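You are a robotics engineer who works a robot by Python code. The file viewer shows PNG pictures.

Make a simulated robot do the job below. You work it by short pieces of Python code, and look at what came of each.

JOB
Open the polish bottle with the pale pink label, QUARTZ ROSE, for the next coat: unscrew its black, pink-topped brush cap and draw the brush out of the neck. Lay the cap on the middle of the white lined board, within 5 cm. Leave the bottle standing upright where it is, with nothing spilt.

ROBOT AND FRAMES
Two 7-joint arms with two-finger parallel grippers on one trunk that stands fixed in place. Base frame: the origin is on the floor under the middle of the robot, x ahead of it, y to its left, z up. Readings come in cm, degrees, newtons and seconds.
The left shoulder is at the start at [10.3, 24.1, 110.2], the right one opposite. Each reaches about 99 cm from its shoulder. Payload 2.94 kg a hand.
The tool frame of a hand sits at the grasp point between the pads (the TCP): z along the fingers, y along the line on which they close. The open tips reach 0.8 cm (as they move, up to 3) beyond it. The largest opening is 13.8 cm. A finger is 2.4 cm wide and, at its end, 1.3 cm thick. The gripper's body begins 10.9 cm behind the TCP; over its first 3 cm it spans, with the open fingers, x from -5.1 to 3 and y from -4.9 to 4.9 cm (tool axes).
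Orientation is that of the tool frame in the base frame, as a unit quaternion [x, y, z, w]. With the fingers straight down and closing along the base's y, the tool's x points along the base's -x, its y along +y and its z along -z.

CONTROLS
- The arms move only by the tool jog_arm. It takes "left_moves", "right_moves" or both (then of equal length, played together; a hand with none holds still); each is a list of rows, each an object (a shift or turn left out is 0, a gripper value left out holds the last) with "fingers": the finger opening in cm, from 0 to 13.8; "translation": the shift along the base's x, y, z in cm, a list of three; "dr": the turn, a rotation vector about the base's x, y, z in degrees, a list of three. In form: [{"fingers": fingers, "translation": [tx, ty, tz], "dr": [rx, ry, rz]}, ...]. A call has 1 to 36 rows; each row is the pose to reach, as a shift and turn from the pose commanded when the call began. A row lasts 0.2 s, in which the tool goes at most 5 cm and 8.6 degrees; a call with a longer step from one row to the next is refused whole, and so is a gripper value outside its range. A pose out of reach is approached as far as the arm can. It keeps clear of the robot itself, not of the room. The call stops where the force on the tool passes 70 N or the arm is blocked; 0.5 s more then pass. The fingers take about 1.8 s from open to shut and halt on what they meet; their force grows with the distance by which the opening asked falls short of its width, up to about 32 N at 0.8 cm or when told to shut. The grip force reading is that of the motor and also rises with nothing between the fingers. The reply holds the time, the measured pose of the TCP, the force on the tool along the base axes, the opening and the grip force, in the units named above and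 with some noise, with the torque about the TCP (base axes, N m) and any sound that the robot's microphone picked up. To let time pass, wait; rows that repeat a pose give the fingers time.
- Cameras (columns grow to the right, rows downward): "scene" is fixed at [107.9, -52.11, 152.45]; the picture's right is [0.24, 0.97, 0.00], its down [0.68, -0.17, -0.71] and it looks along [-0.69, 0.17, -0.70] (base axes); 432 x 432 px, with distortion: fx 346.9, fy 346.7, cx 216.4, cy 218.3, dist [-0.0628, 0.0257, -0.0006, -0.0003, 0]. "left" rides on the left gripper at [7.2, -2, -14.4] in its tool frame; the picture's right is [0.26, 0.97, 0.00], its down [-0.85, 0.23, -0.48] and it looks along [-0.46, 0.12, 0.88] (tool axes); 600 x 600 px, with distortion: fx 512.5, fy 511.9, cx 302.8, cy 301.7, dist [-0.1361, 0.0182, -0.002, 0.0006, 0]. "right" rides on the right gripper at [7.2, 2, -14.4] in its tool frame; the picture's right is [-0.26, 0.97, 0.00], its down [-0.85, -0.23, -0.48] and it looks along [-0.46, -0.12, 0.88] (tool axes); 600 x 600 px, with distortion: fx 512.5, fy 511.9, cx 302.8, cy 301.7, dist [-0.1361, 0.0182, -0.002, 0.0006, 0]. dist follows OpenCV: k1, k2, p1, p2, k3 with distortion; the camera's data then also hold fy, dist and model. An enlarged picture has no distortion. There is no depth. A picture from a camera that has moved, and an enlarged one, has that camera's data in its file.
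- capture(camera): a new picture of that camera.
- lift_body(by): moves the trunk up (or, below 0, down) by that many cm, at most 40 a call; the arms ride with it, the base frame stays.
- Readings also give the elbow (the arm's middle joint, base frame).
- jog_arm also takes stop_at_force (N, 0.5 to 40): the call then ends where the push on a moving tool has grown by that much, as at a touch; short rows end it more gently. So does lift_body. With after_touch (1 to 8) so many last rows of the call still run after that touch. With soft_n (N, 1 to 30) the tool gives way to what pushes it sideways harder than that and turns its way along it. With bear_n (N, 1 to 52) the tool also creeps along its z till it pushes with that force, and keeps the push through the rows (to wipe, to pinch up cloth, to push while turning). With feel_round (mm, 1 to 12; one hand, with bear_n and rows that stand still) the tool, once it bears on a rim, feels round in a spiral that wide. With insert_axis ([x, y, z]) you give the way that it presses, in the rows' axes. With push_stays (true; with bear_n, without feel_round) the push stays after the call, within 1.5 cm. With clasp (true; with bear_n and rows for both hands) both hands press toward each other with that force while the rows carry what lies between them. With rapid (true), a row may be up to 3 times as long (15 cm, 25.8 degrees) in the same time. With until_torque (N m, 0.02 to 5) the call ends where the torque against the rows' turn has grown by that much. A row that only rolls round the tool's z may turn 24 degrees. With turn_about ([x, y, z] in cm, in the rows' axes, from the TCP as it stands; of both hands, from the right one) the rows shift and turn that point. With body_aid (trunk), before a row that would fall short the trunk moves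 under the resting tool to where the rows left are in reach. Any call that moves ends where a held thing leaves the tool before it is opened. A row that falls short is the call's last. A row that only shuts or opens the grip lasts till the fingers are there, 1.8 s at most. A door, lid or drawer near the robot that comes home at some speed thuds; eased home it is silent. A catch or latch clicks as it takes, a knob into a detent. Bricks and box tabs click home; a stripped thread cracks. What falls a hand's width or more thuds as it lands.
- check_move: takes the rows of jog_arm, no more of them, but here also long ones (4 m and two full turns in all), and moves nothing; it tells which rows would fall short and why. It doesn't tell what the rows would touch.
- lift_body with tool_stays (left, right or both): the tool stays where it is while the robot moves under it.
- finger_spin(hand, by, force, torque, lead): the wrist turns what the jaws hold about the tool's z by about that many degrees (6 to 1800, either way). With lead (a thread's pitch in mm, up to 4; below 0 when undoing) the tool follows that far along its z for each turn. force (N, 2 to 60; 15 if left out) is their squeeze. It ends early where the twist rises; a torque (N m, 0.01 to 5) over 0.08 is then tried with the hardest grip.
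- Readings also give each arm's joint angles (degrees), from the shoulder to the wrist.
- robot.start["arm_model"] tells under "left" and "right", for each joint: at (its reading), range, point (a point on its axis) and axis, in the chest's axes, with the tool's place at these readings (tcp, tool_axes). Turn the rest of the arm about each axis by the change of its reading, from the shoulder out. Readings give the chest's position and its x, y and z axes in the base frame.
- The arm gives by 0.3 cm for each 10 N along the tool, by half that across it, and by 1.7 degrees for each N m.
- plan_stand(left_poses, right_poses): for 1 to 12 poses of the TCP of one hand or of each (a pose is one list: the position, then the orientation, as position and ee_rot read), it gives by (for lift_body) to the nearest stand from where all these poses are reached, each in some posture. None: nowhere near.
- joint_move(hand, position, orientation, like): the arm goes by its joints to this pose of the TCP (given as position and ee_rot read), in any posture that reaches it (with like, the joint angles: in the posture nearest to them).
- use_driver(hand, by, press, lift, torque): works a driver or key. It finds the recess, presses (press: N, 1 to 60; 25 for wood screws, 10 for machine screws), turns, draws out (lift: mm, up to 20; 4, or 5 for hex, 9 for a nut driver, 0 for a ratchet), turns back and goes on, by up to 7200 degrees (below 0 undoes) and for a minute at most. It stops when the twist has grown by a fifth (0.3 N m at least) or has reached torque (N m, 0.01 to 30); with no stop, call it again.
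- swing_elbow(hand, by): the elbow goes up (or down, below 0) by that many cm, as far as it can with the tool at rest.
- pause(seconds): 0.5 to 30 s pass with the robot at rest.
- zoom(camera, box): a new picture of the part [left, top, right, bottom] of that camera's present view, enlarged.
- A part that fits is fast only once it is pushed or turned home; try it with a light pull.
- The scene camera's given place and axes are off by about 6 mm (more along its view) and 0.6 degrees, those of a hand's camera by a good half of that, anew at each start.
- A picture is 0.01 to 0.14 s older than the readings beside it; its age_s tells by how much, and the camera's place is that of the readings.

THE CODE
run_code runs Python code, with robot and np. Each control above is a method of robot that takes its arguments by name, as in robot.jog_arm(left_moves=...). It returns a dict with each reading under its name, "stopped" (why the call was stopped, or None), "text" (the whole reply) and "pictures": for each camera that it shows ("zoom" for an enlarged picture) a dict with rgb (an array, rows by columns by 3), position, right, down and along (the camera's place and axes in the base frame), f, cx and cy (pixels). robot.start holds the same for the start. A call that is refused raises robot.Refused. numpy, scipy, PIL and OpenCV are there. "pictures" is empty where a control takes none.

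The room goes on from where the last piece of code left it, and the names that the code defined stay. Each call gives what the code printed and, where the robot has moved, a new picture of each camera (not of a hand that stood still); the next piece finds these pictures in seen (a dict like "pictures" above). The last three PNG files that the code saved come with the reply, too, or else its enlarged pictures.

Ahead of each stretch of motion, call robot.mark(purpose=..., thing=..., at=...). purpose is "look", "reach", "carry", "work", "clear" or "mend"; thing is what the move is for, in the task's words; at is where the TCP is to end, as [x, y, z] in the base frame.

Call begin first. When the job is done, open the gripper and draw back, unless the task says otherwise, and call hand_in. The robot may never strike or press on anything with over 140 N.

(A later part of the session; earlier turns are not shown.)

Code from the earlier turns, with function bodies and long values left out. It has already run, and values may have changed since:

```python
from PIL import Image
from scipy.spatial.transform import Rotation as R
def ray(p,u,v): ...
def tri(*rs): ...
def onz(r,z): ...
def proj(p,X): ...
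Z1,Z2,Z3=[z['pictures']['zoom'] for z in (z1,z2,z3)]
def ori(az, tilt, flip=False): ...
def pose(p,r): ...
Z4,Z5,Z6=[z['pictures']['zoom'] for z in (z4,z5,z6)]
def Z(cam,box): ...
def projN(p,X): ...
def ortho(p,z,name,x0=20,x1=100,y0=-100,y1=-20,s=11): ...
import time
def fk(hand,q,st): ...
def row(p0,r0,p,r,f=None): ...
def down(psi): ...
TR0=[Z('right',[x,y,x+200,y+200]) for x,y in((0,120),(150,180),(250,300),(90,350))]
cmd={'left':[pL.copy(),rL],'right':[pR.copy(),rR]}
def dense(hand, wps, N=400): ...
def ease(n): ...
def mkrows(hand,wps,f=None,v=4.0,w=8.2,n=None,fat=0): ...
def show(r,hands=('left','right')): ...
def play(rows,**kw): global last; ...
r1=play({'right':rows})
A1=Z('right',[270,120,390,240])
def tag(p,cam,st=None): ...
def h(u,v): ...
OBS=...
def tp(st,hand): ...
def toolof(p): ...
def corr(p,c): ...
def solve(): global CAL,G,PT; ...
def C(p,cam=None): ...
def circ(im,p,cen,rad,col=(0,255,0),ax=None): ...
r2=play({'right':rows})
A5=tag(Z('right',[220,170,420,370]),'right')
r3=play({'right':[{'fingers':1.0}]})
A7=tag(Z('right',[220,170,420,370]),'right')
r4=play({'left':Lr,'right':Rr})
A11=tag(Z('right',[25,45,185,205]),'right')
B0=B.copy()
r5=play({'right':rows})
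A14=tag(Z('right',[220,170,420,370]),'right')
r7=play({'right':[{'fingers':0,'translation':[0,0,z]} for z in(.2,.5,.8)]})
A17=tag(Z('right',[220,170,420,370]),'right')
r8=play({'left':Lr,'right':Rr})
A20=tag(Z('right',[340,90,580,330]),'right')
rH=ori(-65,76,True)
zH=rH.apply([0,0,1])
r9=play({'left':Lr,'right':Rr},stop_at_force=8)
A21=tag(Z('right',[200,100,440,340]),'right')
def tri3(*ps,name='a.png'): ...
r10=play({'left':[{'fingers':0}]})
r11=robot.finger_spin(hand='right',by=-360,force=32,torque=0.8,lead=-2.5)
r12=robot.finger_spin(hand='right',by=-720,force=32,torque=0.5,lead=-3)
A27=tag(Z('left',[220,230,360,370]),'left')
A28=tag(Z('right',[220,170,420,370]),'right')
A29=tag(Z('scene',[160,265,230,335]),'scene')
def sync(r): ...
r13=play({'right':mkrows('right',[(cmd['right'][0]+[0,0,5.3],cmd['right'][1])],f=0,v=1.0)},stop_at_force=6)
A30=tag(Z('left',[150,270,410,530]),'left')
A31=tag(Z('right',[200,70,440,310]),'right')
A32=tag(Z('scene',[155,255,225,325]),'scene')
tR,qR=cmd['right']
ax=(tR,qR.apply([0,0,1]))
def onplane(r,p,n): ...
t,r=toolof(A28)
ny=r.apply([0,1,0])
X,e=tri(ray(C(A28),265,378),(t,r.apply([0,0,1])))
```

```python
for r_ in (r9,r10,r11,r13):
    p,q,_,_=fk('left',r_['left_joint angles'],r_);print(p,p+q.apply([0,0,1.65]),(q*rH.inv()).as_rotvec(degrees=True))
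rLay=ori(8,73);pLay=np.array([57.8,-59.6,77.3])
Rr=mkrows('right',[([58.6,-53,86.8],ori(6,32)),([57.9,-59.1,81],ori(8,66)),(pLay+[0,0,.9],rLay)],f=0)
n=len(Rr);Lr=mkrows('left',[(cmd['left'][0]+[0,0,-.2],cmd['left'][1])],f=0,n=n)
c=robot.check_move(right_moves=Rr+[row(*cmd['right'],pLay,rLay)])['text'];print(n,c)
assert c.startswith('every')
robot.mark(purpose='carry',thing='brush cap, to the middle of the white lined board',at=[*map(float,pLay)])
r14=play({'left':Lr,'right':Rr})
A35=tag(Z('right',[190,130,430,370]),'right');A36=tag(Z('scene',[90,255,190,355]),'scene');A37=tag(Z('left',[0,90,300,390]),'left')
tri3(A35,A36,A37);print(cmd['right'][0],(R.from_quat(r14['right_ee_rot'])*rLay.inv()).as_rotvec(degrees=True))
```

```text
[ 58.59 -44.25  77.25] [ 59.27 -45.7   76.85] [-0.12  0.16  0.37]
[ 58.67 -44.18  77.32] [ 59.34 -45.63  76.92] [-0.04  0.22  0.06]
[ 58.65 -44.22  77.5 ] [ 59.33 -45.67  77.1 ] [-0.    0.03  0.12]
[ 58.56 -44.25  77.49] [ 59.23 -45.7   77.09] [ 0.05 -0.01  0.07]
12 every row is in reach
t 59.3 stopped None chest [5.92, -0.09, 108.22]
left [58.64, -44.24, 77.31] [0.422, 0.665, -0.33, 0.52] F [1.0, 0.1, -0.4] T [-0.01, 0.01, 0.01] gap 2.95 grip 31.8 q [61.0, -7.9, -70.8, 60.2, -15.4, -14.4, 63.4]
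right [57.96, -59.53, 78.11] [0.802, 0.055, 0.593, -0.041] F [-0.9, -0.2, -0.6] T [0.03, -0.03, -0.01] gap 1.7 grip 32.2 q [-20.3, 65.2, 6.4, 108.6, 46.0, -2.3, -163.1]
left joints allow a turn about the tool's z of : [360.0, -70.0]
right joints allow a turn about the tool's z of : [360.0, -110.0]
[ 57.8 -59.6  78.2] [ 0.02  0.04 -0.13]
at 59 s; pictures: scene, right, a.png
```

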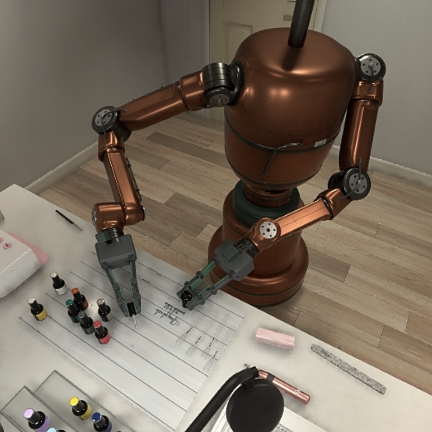

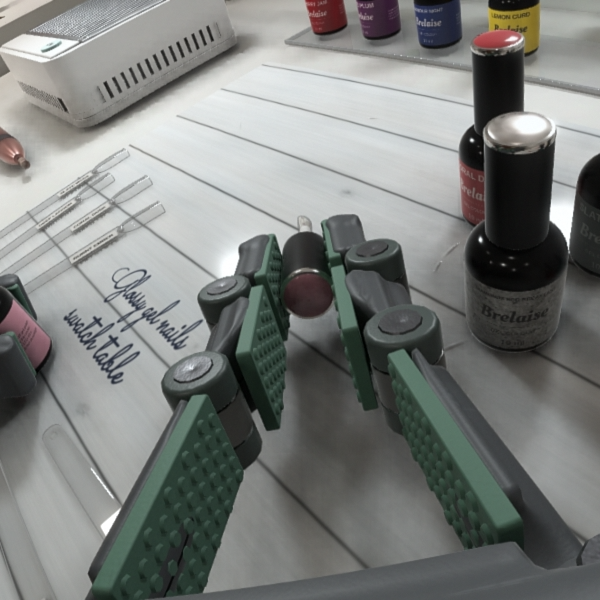

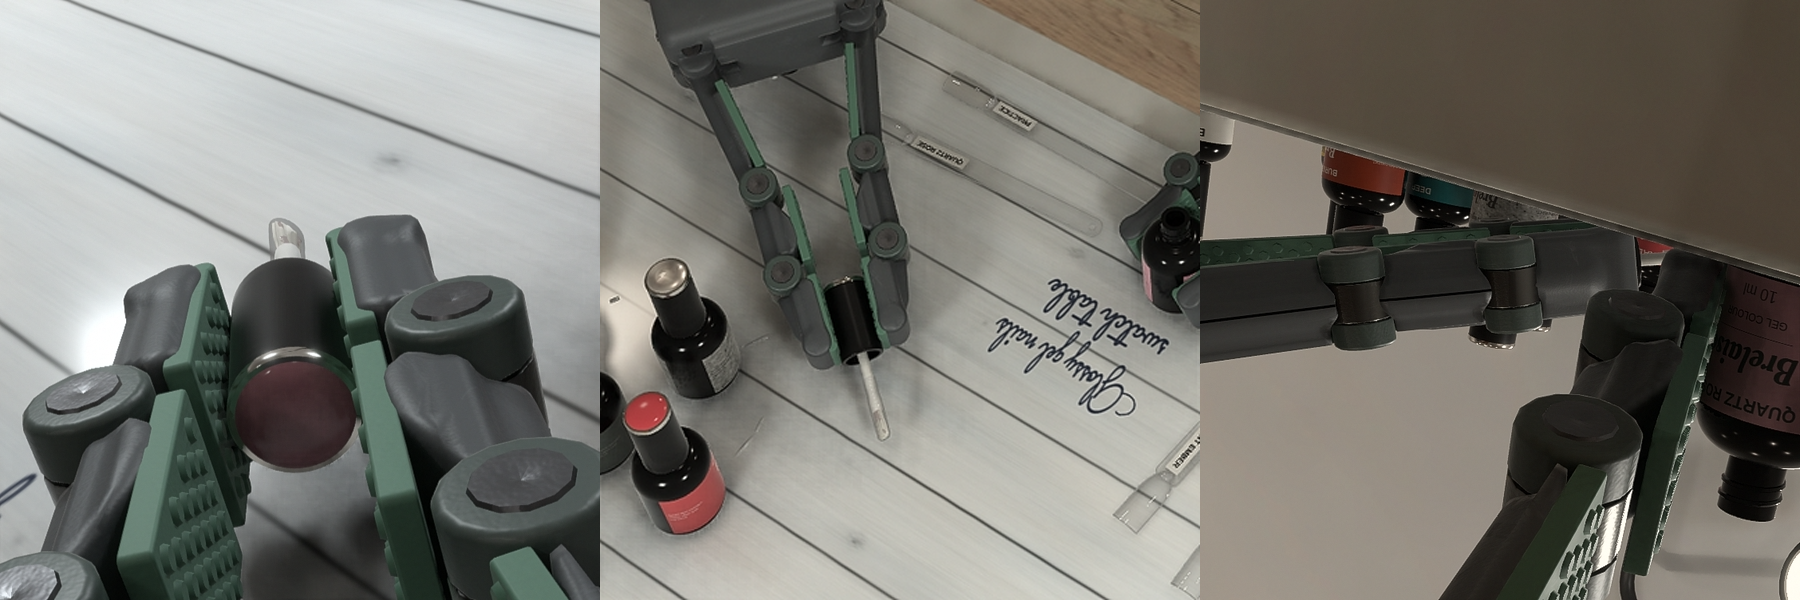

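```python
P14=dict(seen);tag(P14['right'],'right')
OBS['silver'][1].append((P14['right'],520,130));OBS['red'][1].append((P14['right'],498,40));OBS['C'][1].append((P14['right'],263,64))
OBS['K4']=('brd',[(A35,388,160),(A36,255*.72,541*.72),(TR0[3],432,264)])
solve()
print(toolof(A35)[0],r14['right_position'],fk('right',r14['right_joint angles'],r14)[0],'middle',sum(PT[k] for k in 'ABCD')/4)
print(tri(ray(C(A36),283*.72,437*.72),ray(C(A35),284,222)))
print([ (toolof(a)[0]-np.array(r_['right_position'])).round(2) for a,r_ in((A1,r1),(A5,r2),(A7,r3),(A11,r4),(A14,r5),(A17,r7),(A20,r8),(A21,r9),(A28,r12),(A31,r13))])
```

```text
{'scene': array([ 0.39, -0.11,  0.57,  0.47,  1.  , -0.26]), 'right': array([-0.12,  0.08,  0.62,  0.45, -0.04,  0.48]), 'left': array([ 0.35,  0.19, -0.64, -0.05,  0.1 ,  0.  ])} [75.21 82.29  1.18  0.73  2.86  0.    2.9   2.9 ] [0.07 0.06 0.02 0.06 0.08 0.02 0.25 0.25 0.04 0.04 0.06] rms 0.5984773508662948 max 2.511591727618462
[ 0.17  1.   -0.16  0.22 -0.71 -1.21 -0.07 -1.11 -0.36  0.21  0.14  0.59
 -1.03 -0.06 -0.01 -0.13 -0.4   0.52 -0.63  0.89  0.03  0.13 -0.19 -0.07
  0.3   0.2   0.13 -0.09]
[ 57.97 -59.57  78.28] [57.96, -59.53, 78.11] [ 57.93 -59.58  78.23] middle [ 59.52 -59.61  75.21]
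(array([ 64.1 , -58.76,  76.72]), [0.0, 0.0])
[array([-0.01,  0.07,  0.19]), array([-0.05, -0.06,  0.18]), array([-0.06, -0.09,  0.22]), array([-0.1 ,  0.1 ,  0.14]), array([-0.02,  0.03,  0.21]), array([ 0.08, -0.04,  0.21]), array([0.07, 0.15, 0.06]), array([ 0.02, -0.02,  0.27]), array([0.19, 0.  , 0.15]), array([0.1 , 0.17, 0.13])]
at 59 s; pictures: none, as the robot has not moved
```

```python
r15=play({'right':[{'fingers':0,'translation':[0,0,-z]} for z in(.3,.55,.75,.87)]},stop_at_force=2.5)
robot.mark(purpose='clear',thing='brush cap',at=[*map(float,cmd['right'][0])])
r16=play({'right':[{'fingers':2.5}]})
A38=tag(Z('right',[190,150,430,390]),'right');A39=tag(Z('scene',[105,285,160,340]),'scene')
time.sleep(.6)
A40=tag(Z('right',[190,150,430,390]),'right')
tri3(A38,A39,A40)
```

```text
t 60.5 stopped None chest [5.92, -0.09, 108.22]
left [58.64, -44.25, 77.31] [0.422, 0.666, -0.33, 0.52] F [0.4, 0.3, -0.6] T [0.05, 0.03, -0.01] gap 2.95 grip 31.7 q [61.0, -7.9, -70.9, 60.2, -15.4, -14.4, 63.4]
right [57.93, -59.6, 77.44] [0.8, 0.055, 0.596, -0.04] F [0.3, -0.3, -0.6] T [-0.01, 0.0, -0.01] gap 1.7 grip 32.0 q [-19.7, 64.4, 5.3, 107.6, 45.5, -1.2, -163.7]
right joints allow a turn about the tool's z of : [360.0, -100.0]
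t 61.1 stopped None chest [5.92, -0.09, 108.22]
left [58.64, -44.24, 77.31] [0.422, 0.666, -0.33, 0.519] F [0.5, -0.1, -0.5] T [0.0, 0.01, -0.02] gap 2.95 grip 31.2 q [61.0, -7.9, -70.9, 60.2, -15.4, -14.4, 63.4]
right [57.96, -59.64, 77.46] [0.8, 0.055, 0.595, -0.04] F [-0.3, 0.3, -0.8] T [0.0, -0.03, 0.01] gap 2.49 grip 0.0 q [-19.7, 64.6, 5.2, 107.5, 45.6, -1.1, -163.6]
left_mean force : [0.23, -0.05, -0.49]
right_mean force : [-0.01, 0.04, -0.01]
right joints allow a turn about the tool's z of : [360.0, -100.0]
at 61 s; pictures: scene, right, a.png
```

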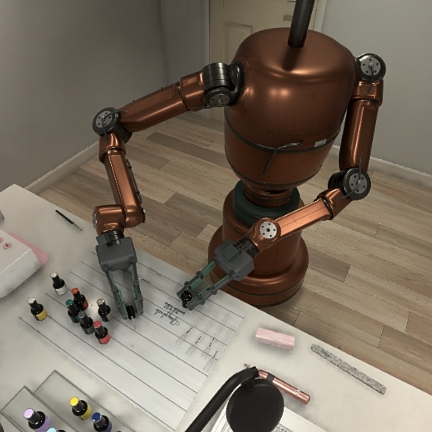

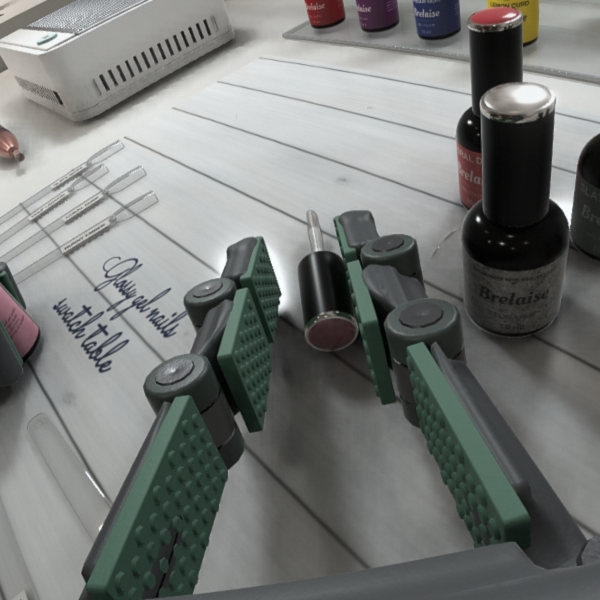

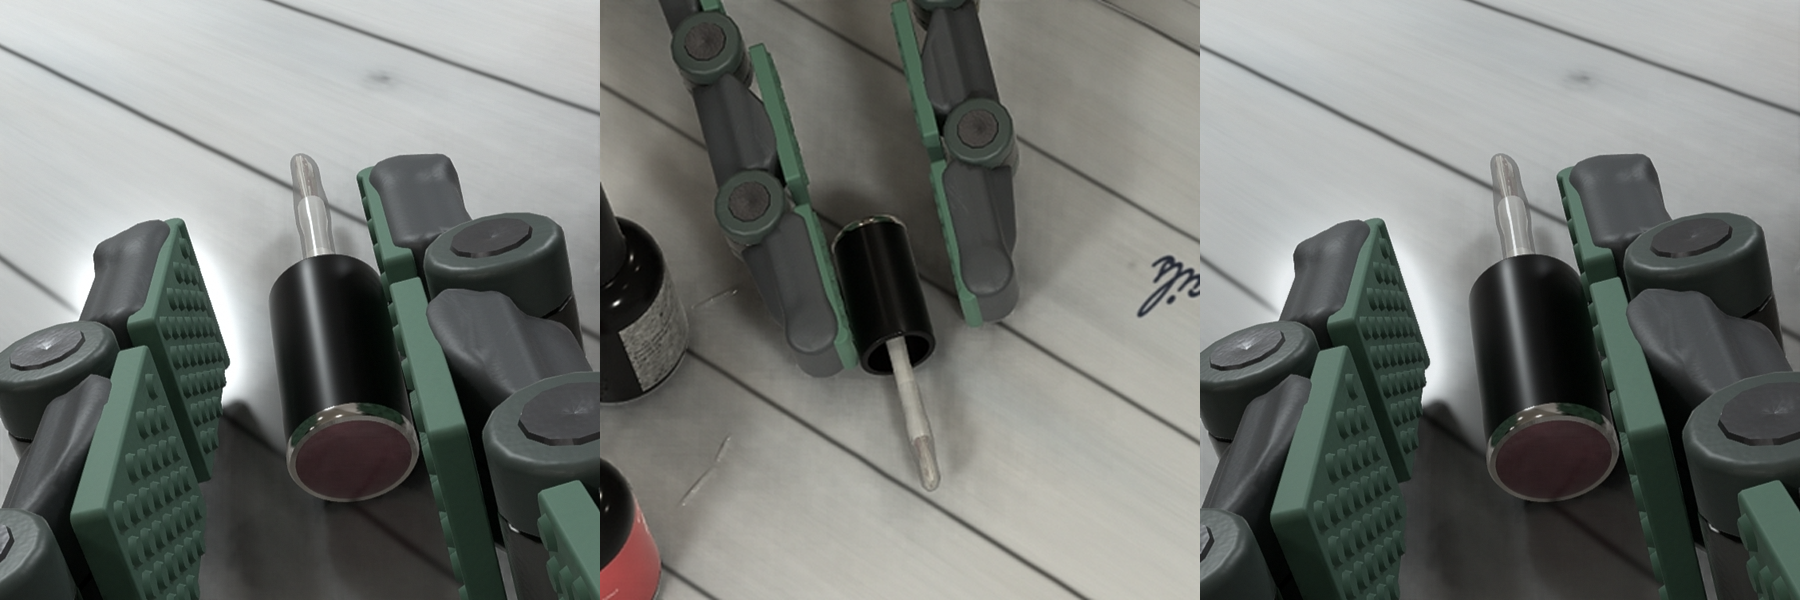

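```python
r17=play({'left':[{'fingers':0,'translation':[0,0,-z]} for z in(.08,.15,.2)],'right':[{'fingers':3.3}]*3},stop_at_force=3)
A41=tag(Z('right',[190,150,430,390]),'right');A42=tag(Z('right',[0,280,110,390]),'right');A43=tag(Z('scene',[165,278,210,323]),'scene')
tri3(A41,A42,A43)
```

```text
t 62.9 stopped stopped in row 3 (left hand): the force on the tool changed by as much as was asked; the commanded pose now lies on the row's line, as far along as the tool got chest [5.91, -0.08, 108.22]
left [58.58, -44.32, 77.16] [0.422, 0.665, -0.33, 0.52] F [-0.7, 0.8, 2.0] T [-0.02, -0.04, 0.0] gap 2.95 grip 31.5 q [60.8, -8.2, -70.7, 59.8, -15.6, -14.2, 63.3]
right [57.93, -59.61, 77.45] [0.8, 0.055, 0.595, -0.04] F [-0.5, -0.2, -0.7] T [0.01, 0.01, -0.02] gap 3.28 grip 0.1 q [-19.7, 64.5, 5.2, 107.5, 45.5, -1.1, -163.6]
left joints allow a turn about the tool's z of : [360.0, -70.0]
right joints allow a turn about the tool's z of : [360.0, -100.0]
stopped in row 3 (left hand) : the force on the tool changed by as much as was asked; the commanded pose now lies on the row's line, as far along as the tool got
at 63 s; pictures: scene, right, a.png
```

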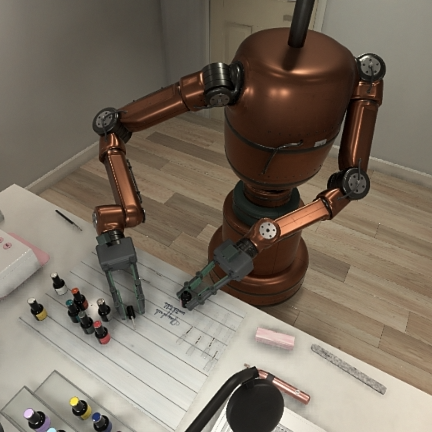

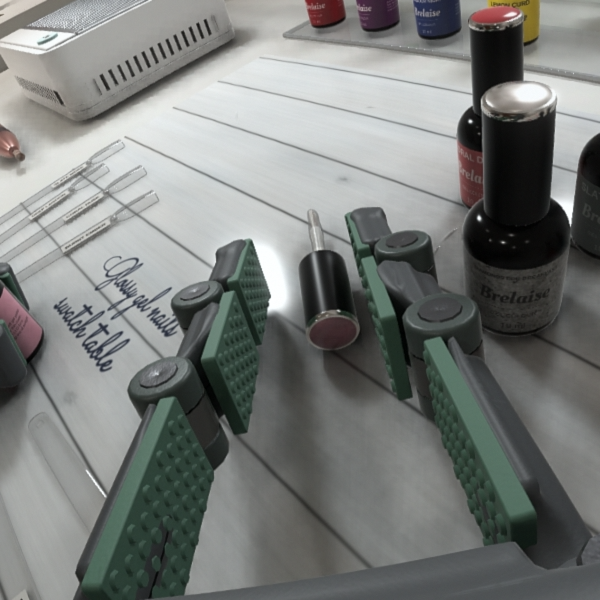

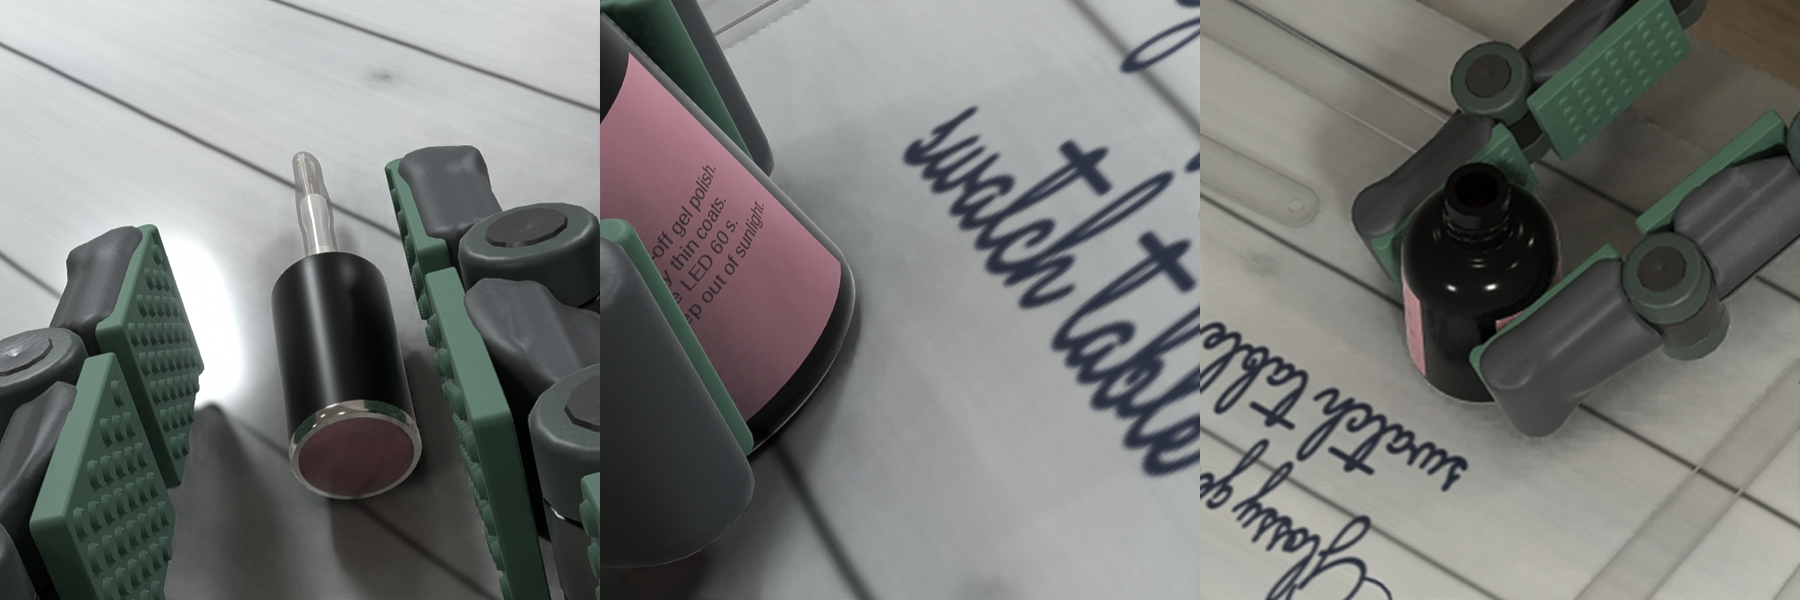

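```python
robot.mark(purpose='clear',thing='QUARTZ ROSE bottle',at=[52.,-25.,88.])
r18=play({'left':[{'fingers':5.0}]})
A44=tag(Z('scene',[165,278,210,323]),'scene');A45=tag(Z('left',[200,200,390,390]),'left')
tri3(A44,A45)
W2=np.array([59.28,-45.75]);rG=ori(8,40);zG=rG.apply([0,0,1]);pG=np.array([*W2,77.15])-1.75*zG
rB=ori(-17,40);zB=rB.apply([0,0,1]);pB=np.array([*B0,77.15])-1.75*zB
Lw2=[(cmd['left'][0]-6*zH+[0,0,.5],rH),([52,-25,88],ori(-60,62,True))]
Rw2=[(cmd['right'][0]+[-.6,0,3.5],ori(8,69)),([54.2,-50,84],ori(8,48)),(pG-6*zG,rG),(pG,rG)]
Rr=mkrows('right',Rw2,f=5.0,v=2.2,fat=.25);Lr=mkrows('left',Lw2,n=10);Lr+= [Lr[-1]]*(len(Rr)-len(Lr))
print(len(Rr),robot.check_move(left_moves=Lr+[Lr[-1]]*2,right_moves=Rr+[row(*cmd['right'],pG+[0,0,1],rG),row(*cmd['right'],pB,rB)])['text'])
for m in Rr:
    p=cmd['right'][0]+m['translation'];q=R.from_rotvec(m['dr'],degrees=True)*cmd['right'][1];print(p,p+q.apply([0,0,2.9]),m.get('fingers'))
```

```text
t 63.6 stopped None chest [5.92, -0.09, 108.22]
left [58.71, -44.27, 77.12] [0.423, 0.665, -0.33, 0.519] F [-0.1, -0.2, -0.6] T [-0.02, 0.04, -0.02] gap 5.0 grip 0.0 q [60.8, -8.1, -70.7, 59.8, -15.6, -14.1, 63.3]
right [57.93, -59.62, 77.43] [0.801, 0.055, 0.595, -0.041] F [-1.4, -1.0, -0.6] T [0.02, 0.0, 0.01] gap 3.28 grip 0.0 q [-19.7, 64.5, 5.2, 107.6, 45.5, -1.1, -163.6]
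left_mean force : [0.09, 0.04, 0.4]
right_mean force : [0.35, 0.34, -0.08]
left joints allow a turn about the tool's z of : [360.0, -70.0]
14 every row is in reach
[ 57.86 -59.61  78.06] [ 60.6  -59.23  77.19] None
[ 57.7  -59.61  79.26] [ 60.42 -59.23  78.34] None
[ 57.29 -59.6   81.04] [ 59.96 -59.23  79.99] None
[ 56.39 -58.24  82.32] [ 58.94 -57.88  81.  ] None
[ 55.63 -56.37  83.01] [ 58.09 -56.03  81.53] 5.0
[ 54.99 -54.4   83.5 ] [ 57.37 -54.06  81.87] 5.0
[ 54.48 -52.35  83.83] [ 56.76 -52.03  82.06] 5.0
[ 54.2  -50.24  84.  ] [ 56.36 -49.94  82.08] 5.0
[ 54.23 -48.13  83.77] [ 56.24 -47.84  81.71] 5.0
[ 54.43 -46.35  82.86] [ 56.27 -46.09  80.64] 5.0
[ 55.7  -46.03  81.19] [ 57.55 -45.77  78.97] 5.0
[ 56.93 -45.93  79.84] [ 58.77 -45.67  77.61] 5.0
[ 57.75 -45.91  78.94] [ 59.6  -45.65  76.72] 5.0
[ 58.17 -45.91  78.49] [ 60.01 -45.65  76.27] 5.0
at 64 s; pictures: scene, left, a.png
```

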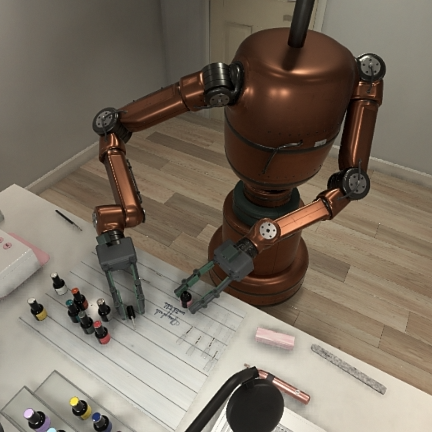

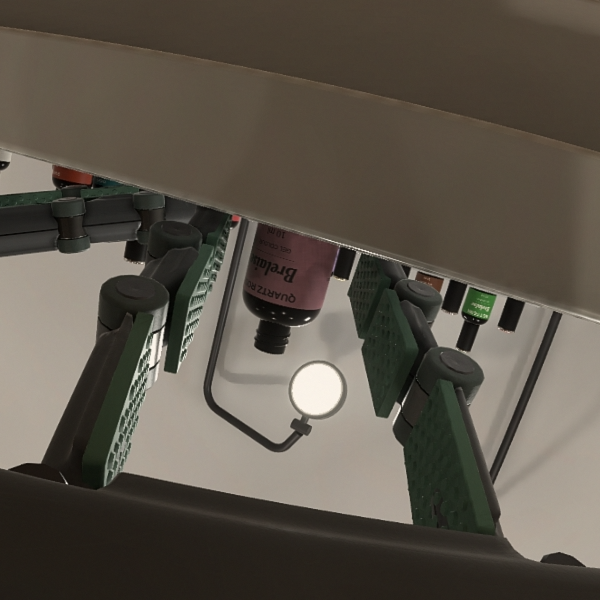

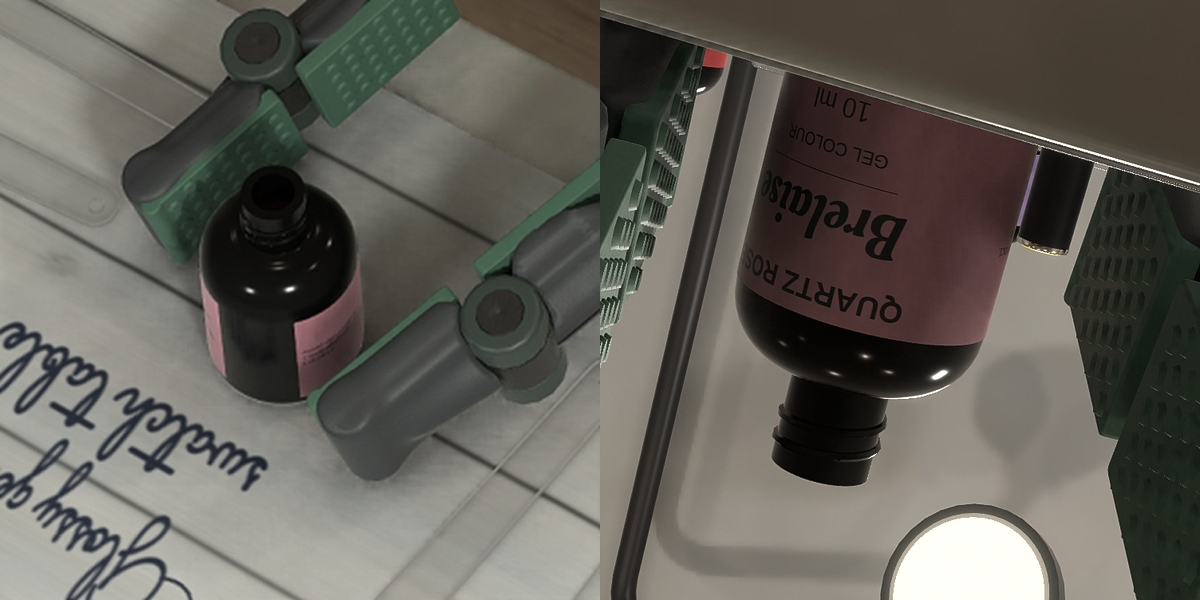

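```python
Rr=mkrows('right',Rw2,f=5.0,n=17,fat=.22);Lr=mkrows('left',Lw2,n=11);Lr+= [Lr[-1]]*(len(Rr)-len(Lr))
print([ (rH.inv().apply(m['translation'])).round(2) for m in Lr[:4]])
robot.mark(purpose='reach',thing='open QUARTZ ROSE bottle, to put it back in its place',at=[*map(float,pG)])
r19=play({'left':Lr,'right':Rr})
A46=tag(Z('right',[190,130,430,370]),'right');A47=tag(Z('scene',[158,270,218,330]),'scene')
ims=[]
for q in (A46,A47):
    im=q['rgb'].copy()
    for z,rad in((75.35,1.5),(80.25,.53)):circ(im,C(q),[*W2,z],rad)
    ims.append({'rgb':im})
tri3(*ims);print(cmd['right'][0])
```

```text
[array([-0.02, -0.03, -0.79]), array([-0.09, -0.07, -2.37]), array([-0.3 , -0.07, -4.74]), array([-0.71,  0.1 , -7.47])]
t 67.4 stopped None chest [5.94, -0.08, 108.24]
left [52.02, -24.84, 87.94] [0.428, 0.742, -0.258, 0.447] F [0.5, -0.3, -0.3] T [-0.02, -0.04, 0.0] gap 5.0 grip 0.0 q [74.8, 26.0, -79.1, 119.7, 12.9, -54.1, 65.7]
right [58.12, -46.05, 78.56] [0.938, 0.067, 0.34, -0.024] F [0.5, -0.6, -0.1] T [0.0, 0.0, -0.02] gap 4.97 grip 0.0 q [0.8, 96.9, -19.9, 126.7, 40.7, -33.2, -123.0]
left joints allow a turn about the tool's z of : [360.0, -140.0]
right joints allow a turn about the tool's z of : [360.0, -60.0]
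[ 58.17 -45.91  78.49]
at 67 s; pictures: scene, right, left, a.png
```

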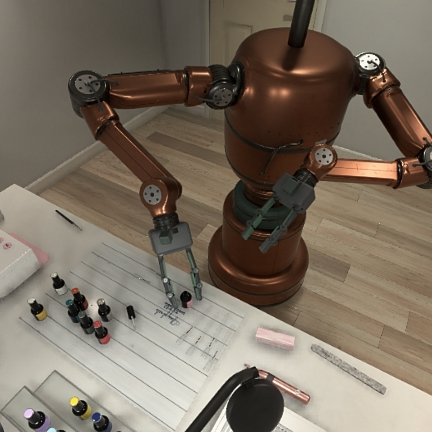

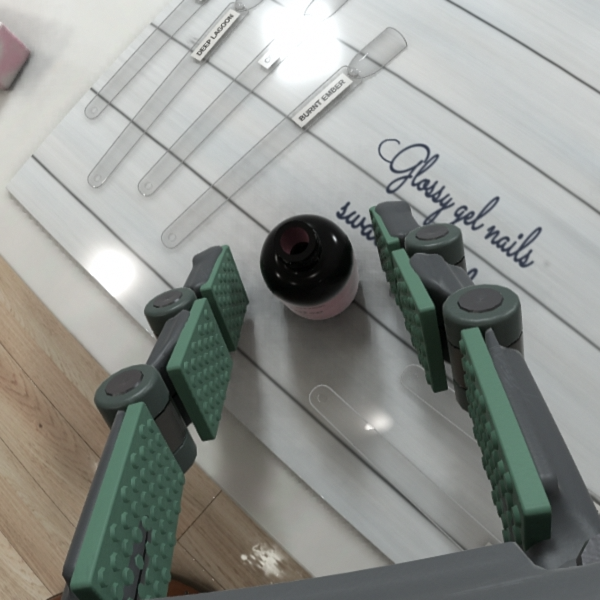

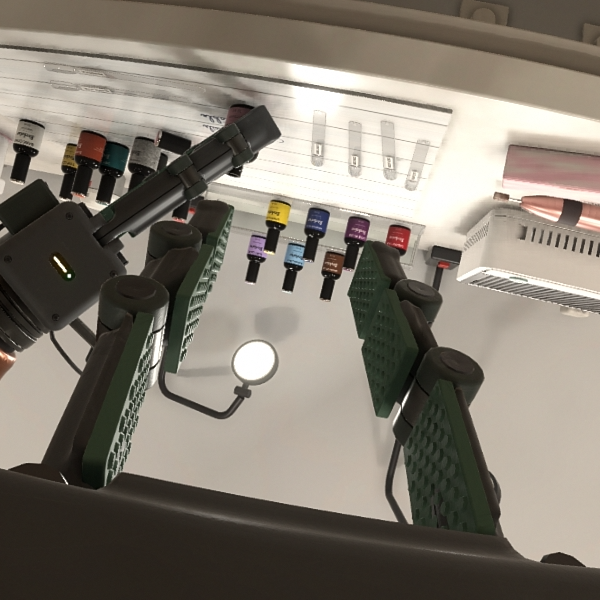

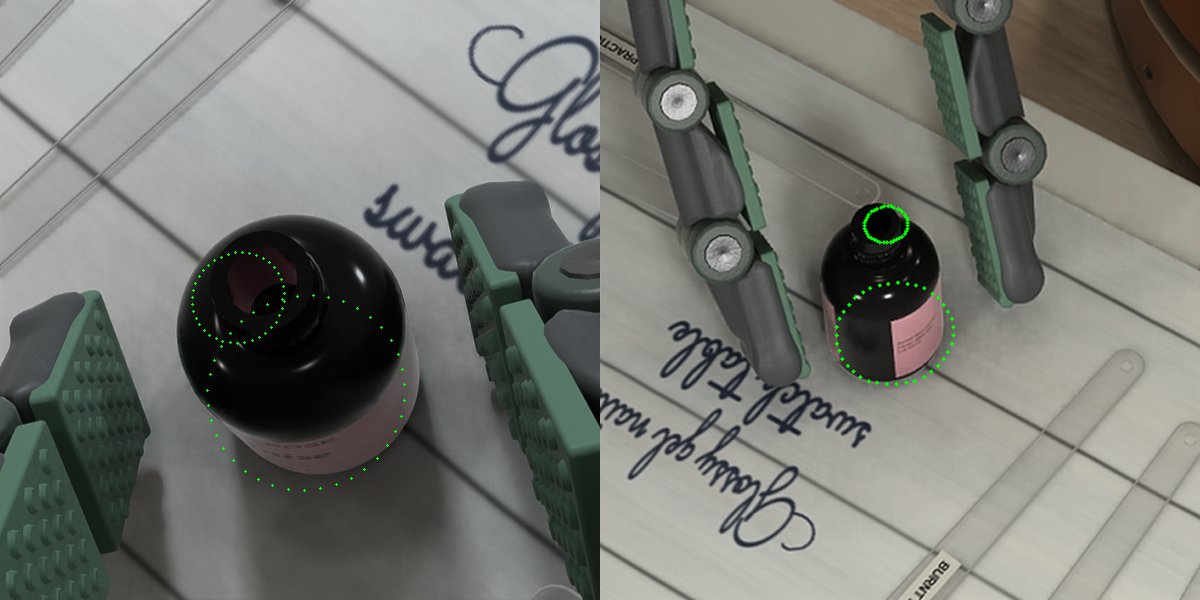

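```python
t,r=toolof(A46);X=onz(ray(C(A46),262,280),80.25);print('neck',X,r.inv().apply(X-t))
r20=play({'right':[{'fingers':0}]})
assert 2.7<r20['right_finger_gap']<3.2
A48=tag(Z('right',[190,130,430,370]),'right')
robot.mark(purpose='carry',thing='open QUARTZ ROSE bottle, back to its place',at=[*map(float,pB)])
r21=play({'right':[{'fingers':0,'translation':[0,0,z]} for z in(.15,.4,.6)]})
A49=tag(Z('right',[190,130,430,370]),'right');A50=tag(Z('left',[190,70,300,180]),'left')
tri3(A48,A49,A50)
```

```text
neck [ 59.45 -46.04  80.25] [ 2.01  0.21 -0.64]
t 68.6 stopped None chest [5.91, -0.07, 108.25]
left [51.99, -24.84, 87.98] [0.428, 0.742, -0.258, 0.447] F [-0.1, 0.8, 0.2] T [-0.01, 0.05, -0.03] gap 5.0 grip 0.1 q [74.8, 26.0, -79.1, 119.7, 12.9, -54.1, 65.7]
right [58.09, -46.01, 78.52] [0.938, 0.067, 0.34, -0.025] F [-0.4, 0.5, 0.8] T [-0.01, 0.02, 0.0] gap 2.92 grip 31.7 q [0.9, 96.8, -20.0, 126.7, 40.7, -33.2, -123.0]
left_mean force : [0.09, 0.03, 0.08]
right_mean force : [-0.05, -0.11, -0.21]
right joints allow a turn about the tool's z of : [360.0, -60.0]
t 69.5 stopped None chest [5.91, -0.07, 108.25]
left [51.98, -24.84, 87.98] [0.428, 0.742, -0.258, 0.447] F [0.3, -0.6, -0.2] T [0.03, -0.01, 0.01] gap 5.0 grip 0.0 q [74.8, 26.0, -79.1, 119.7, 12.9, -54.1, 65.7]
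right [58.18, -45.86, 79.02] [0.938, 0.067, 0.34, -0.025] F [-1.0, 0.3, -0.5] T [0.01, 0.05, 0.02] gap 2.92 grip 32.0 q [0.7, 97.9, -19.5, 126.9, 41.5, -32.8, -122.7]
right joints allow a turn about the tool's z of : [360.0, -60.0]
at 69 s; pictures: scene, right, a.png
```

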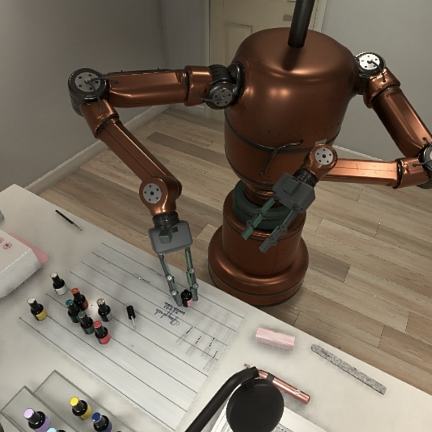

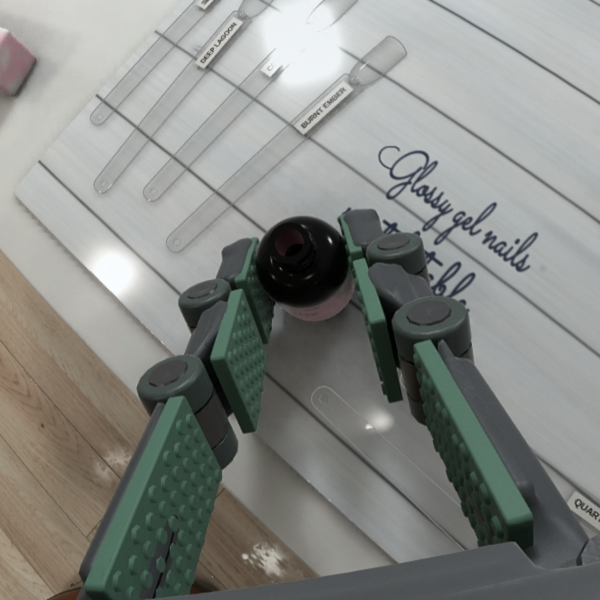

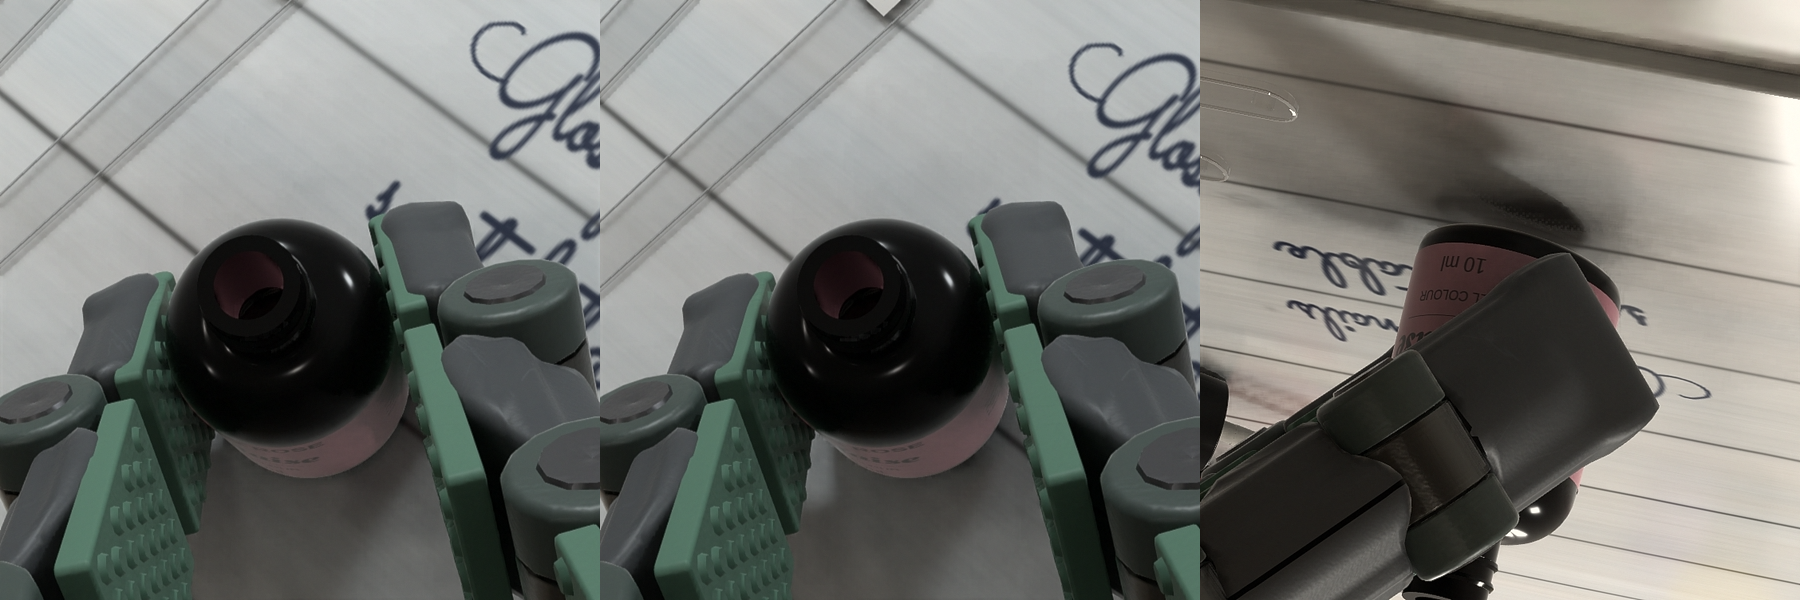

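```python
def bp(xy,az,dz):
    q=ori(az,40);a=np.radians(az)
    return (np.array([*xy,77.15+dz])-1.75*q.apply([0,0,1])-.13*np.array([np.cos(a),np.sin(a),0]),q)
Rr=mkrows('right',[bp([56.4,-52.3],2,1.2),bp([50.8,-60.3],-7,1.2),bp(B0,-17,.5)],f=0,v=1.9)
c=robot.check_move(right_moves=Rr)['text'];print(len(Rr),c);assert c.startswith('every')
r22=play({'right':Rr})
assert not r22['stopped']
r23=play({'right':[{'fingers':0,'translation':[0,0,-z]} for z in(.2,.38,.5,.6)]},stop_at_force=2.5)
A51=tag(Z('right',[190,130,430,370]),'right');A52=tag(Z('scene',[62,240,114,292]),'scene')
tri3(A51,A52,Z4)
```

```text
18 every row is in reach
t 73.6 stopped None chest [5.8, -0.01, 108.42]
left [51.99, -24.85, 87.97] [0.428, 0.742, -0.258, 0.447] F [0.4, -0.3, -0.7] T [-0.01, 0.0, 0.02] gap 5.0 grip 0.1 q [74.5, 26.0, -79.2, 119.5, 12.7, -53.9, 65.7]
right [42.77, -69.31, 78.89] [0.93, -0.139, 0.336, 0.049] F [0.1, 0.7, -1.1] T [-0.05, -0.02, 0.02] gap 2.92 grip 31.6 q [-52.8, 75.4, 34.9, 120.3, 52.1, -35.5, -138.9]
right joints allow a turn about the tool's z of : [360.0, -40.0]
t 74.8 stopped None chest [5.79, 0.01, 108.42]
left [51.98, -24.84, 87.99] [0.429, 0.741, -0.259, 0.447] F [0.1, 0.2, -0.3] T [0.02, -0.02, -0.01] gap 5.0 grip 0.0 q [74.5, 26.0, -79.2, 119.5, 12.7, -53.9, 65.7]
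right [42.69, -69.47, 78.45] [0.93, -0.139, 0.337, 0.049] F [-0.6, 0.3, 1.2] T [-0.03, -0.01, -0.03] gap 2.92 grip 31.4 q [-52.1, 75.2, 33.7, 119.9, 51.3, -35.0, -138.6]
right joints allow a turn about the tool's z of : [360.0, -50.0]
at 75 s; pictures: scene, right, a.png
```

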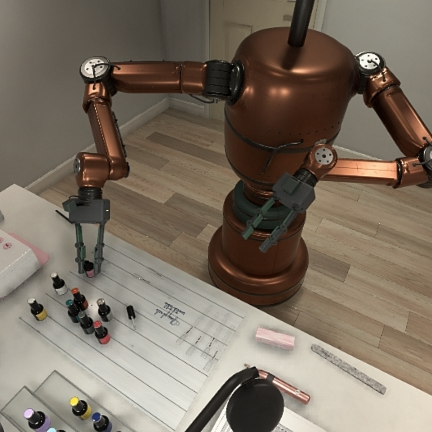

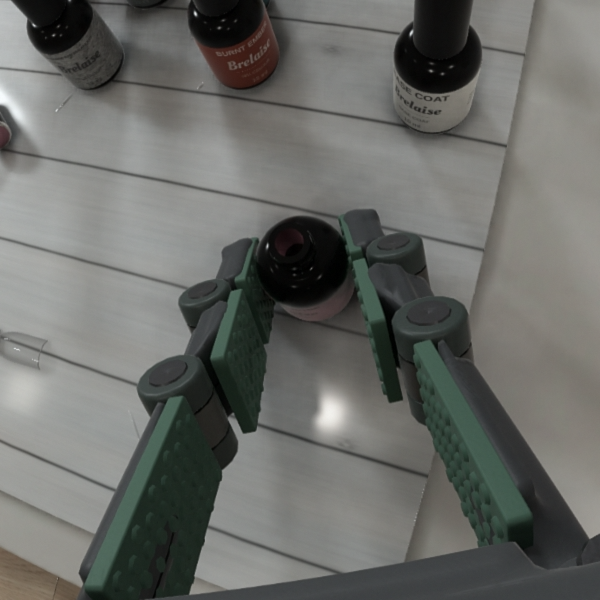

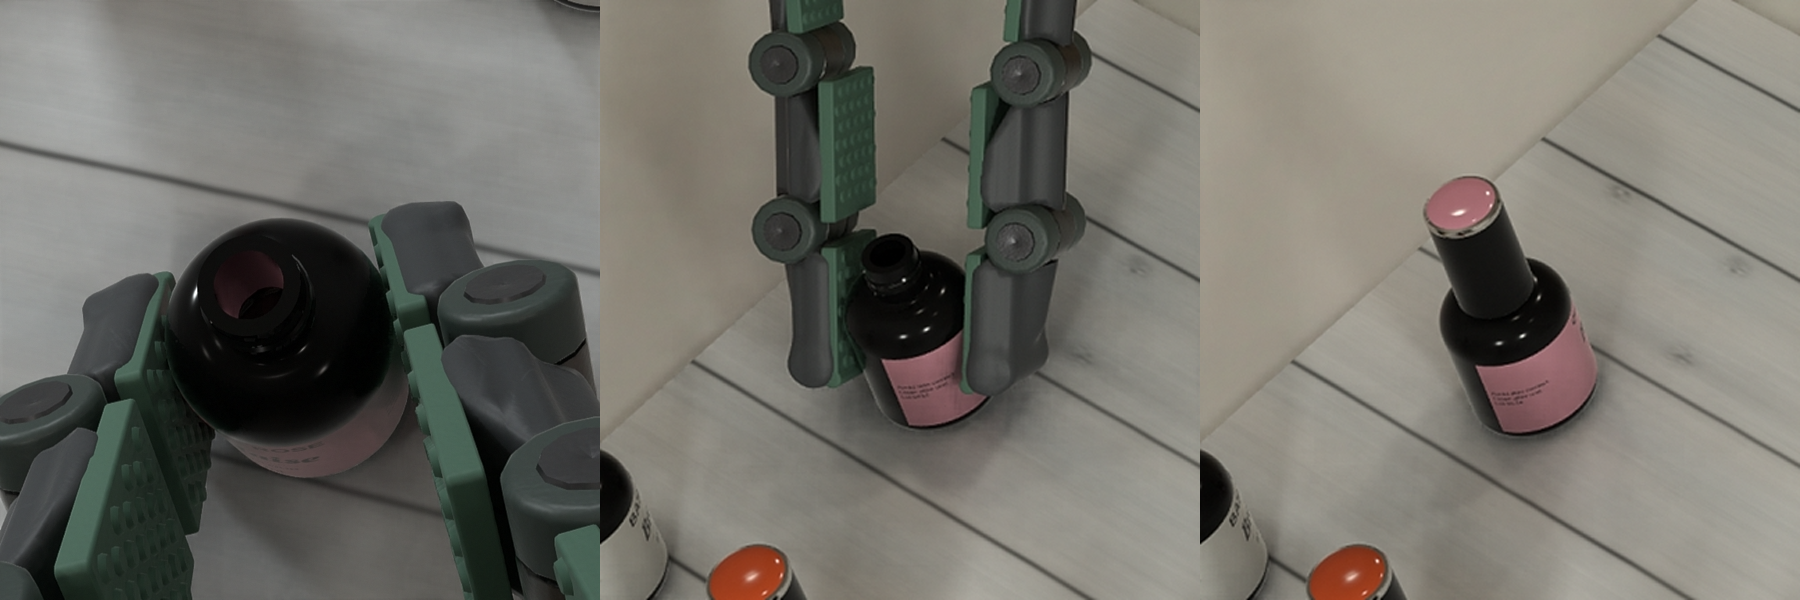

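```python
pE=cmd['right'][0]-10*zB+[0,0,7]
robot.mark(purpose='clear',thing='open QUARTZ ROSE bottle',at=[*map(float,pE)])
Rr=mkrows('right',[(cmd['right'][0]-4*zB+[0,0,1],rB),(pE,rB)],f=5.0,v=3)
c=robot.check_move(right_moves=Rr)['text'];print(c);assert c.startswith('every')
r24=play({'right':[{'fingers':5.0}]})
r25=play({'right':Rr})
A53=tag(Z('scene',[62,240,114,292]),'scene');A54=tag(Z('scene',[0,160,272,432]),'scene');A55=tag(Z('scene',[100,265,210,375]),'scene')
tri3(A53,Z4,A55);tri3(A54,Z3,name='b.png')
im=A55['rgb'].copy();M=sum(PT[k] for k in 'ABCD')/4;circ(im,C(A55),M+[0,0,.9],5);circ(im,C(A55),M+[0,0,.9],.1,(255,0,0));Image.fromarray(im).resize((864,864)).save('c.png')
```

```text
every row is in reach
t 75.6 stopped None chest [5.8, -0.01, 108.42]
left [51.98, -24.85, 87.98] [0.429, 0.741, -0.258, 0.447] F [-0.3, -0.5, -0.2] T [0.0, -0.01, 0.0] gap 5.0 grip 0.1 q [74.5, 26.0, -79.2, 119.5, 12.8, -53.9, 65.7]
right [42.85, -69.45, 78.53] [0.93, -0.139, 0.337, 0.049] F [-0.2, -0.4, -0.7] T [0.0, -0.01, 0.01] gap 5.03 grip 0.2 q [-52.0, 75.3, 33.6, 119.9, 51.3, -35.0, -138.6]
left_mean force : [0.13, -0.15, 0.18]
right_mean force : [-0.34, -0.31, 0.25]
right joints allow a turn about the tool's z of : [360.0, -50.0]
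t 77.5 stopped None chest [5.91, 0.04, 108.24]
left [51.95, -24.94, 88.0] [0.429, 0.742, -0.257, 0.446] F [-0.1, 0.8, 0.1] T [0.03, 0.0, 0.0] gap 5.0 grip 0.1 q [74.7, 26.0, -79.1, 119.7, 12.9, -54.0, 65.7]
right [36.61, -67.49, 92.96] [0.93, -0.139, 0.337, 0.049] F [0.0, -0.3, -0.3] T [-0.02, 0.01, 0.01] gap 5.03 grip 0.0 q [-50.6, 60.7, 65.4, 132.6, 74.2, -64.8, -155.9]
right joints allow a turn about the tool's z of : [340.0, -20.0]
at 78 s; pictures: scene, right, a.png, b.png, c.png
```

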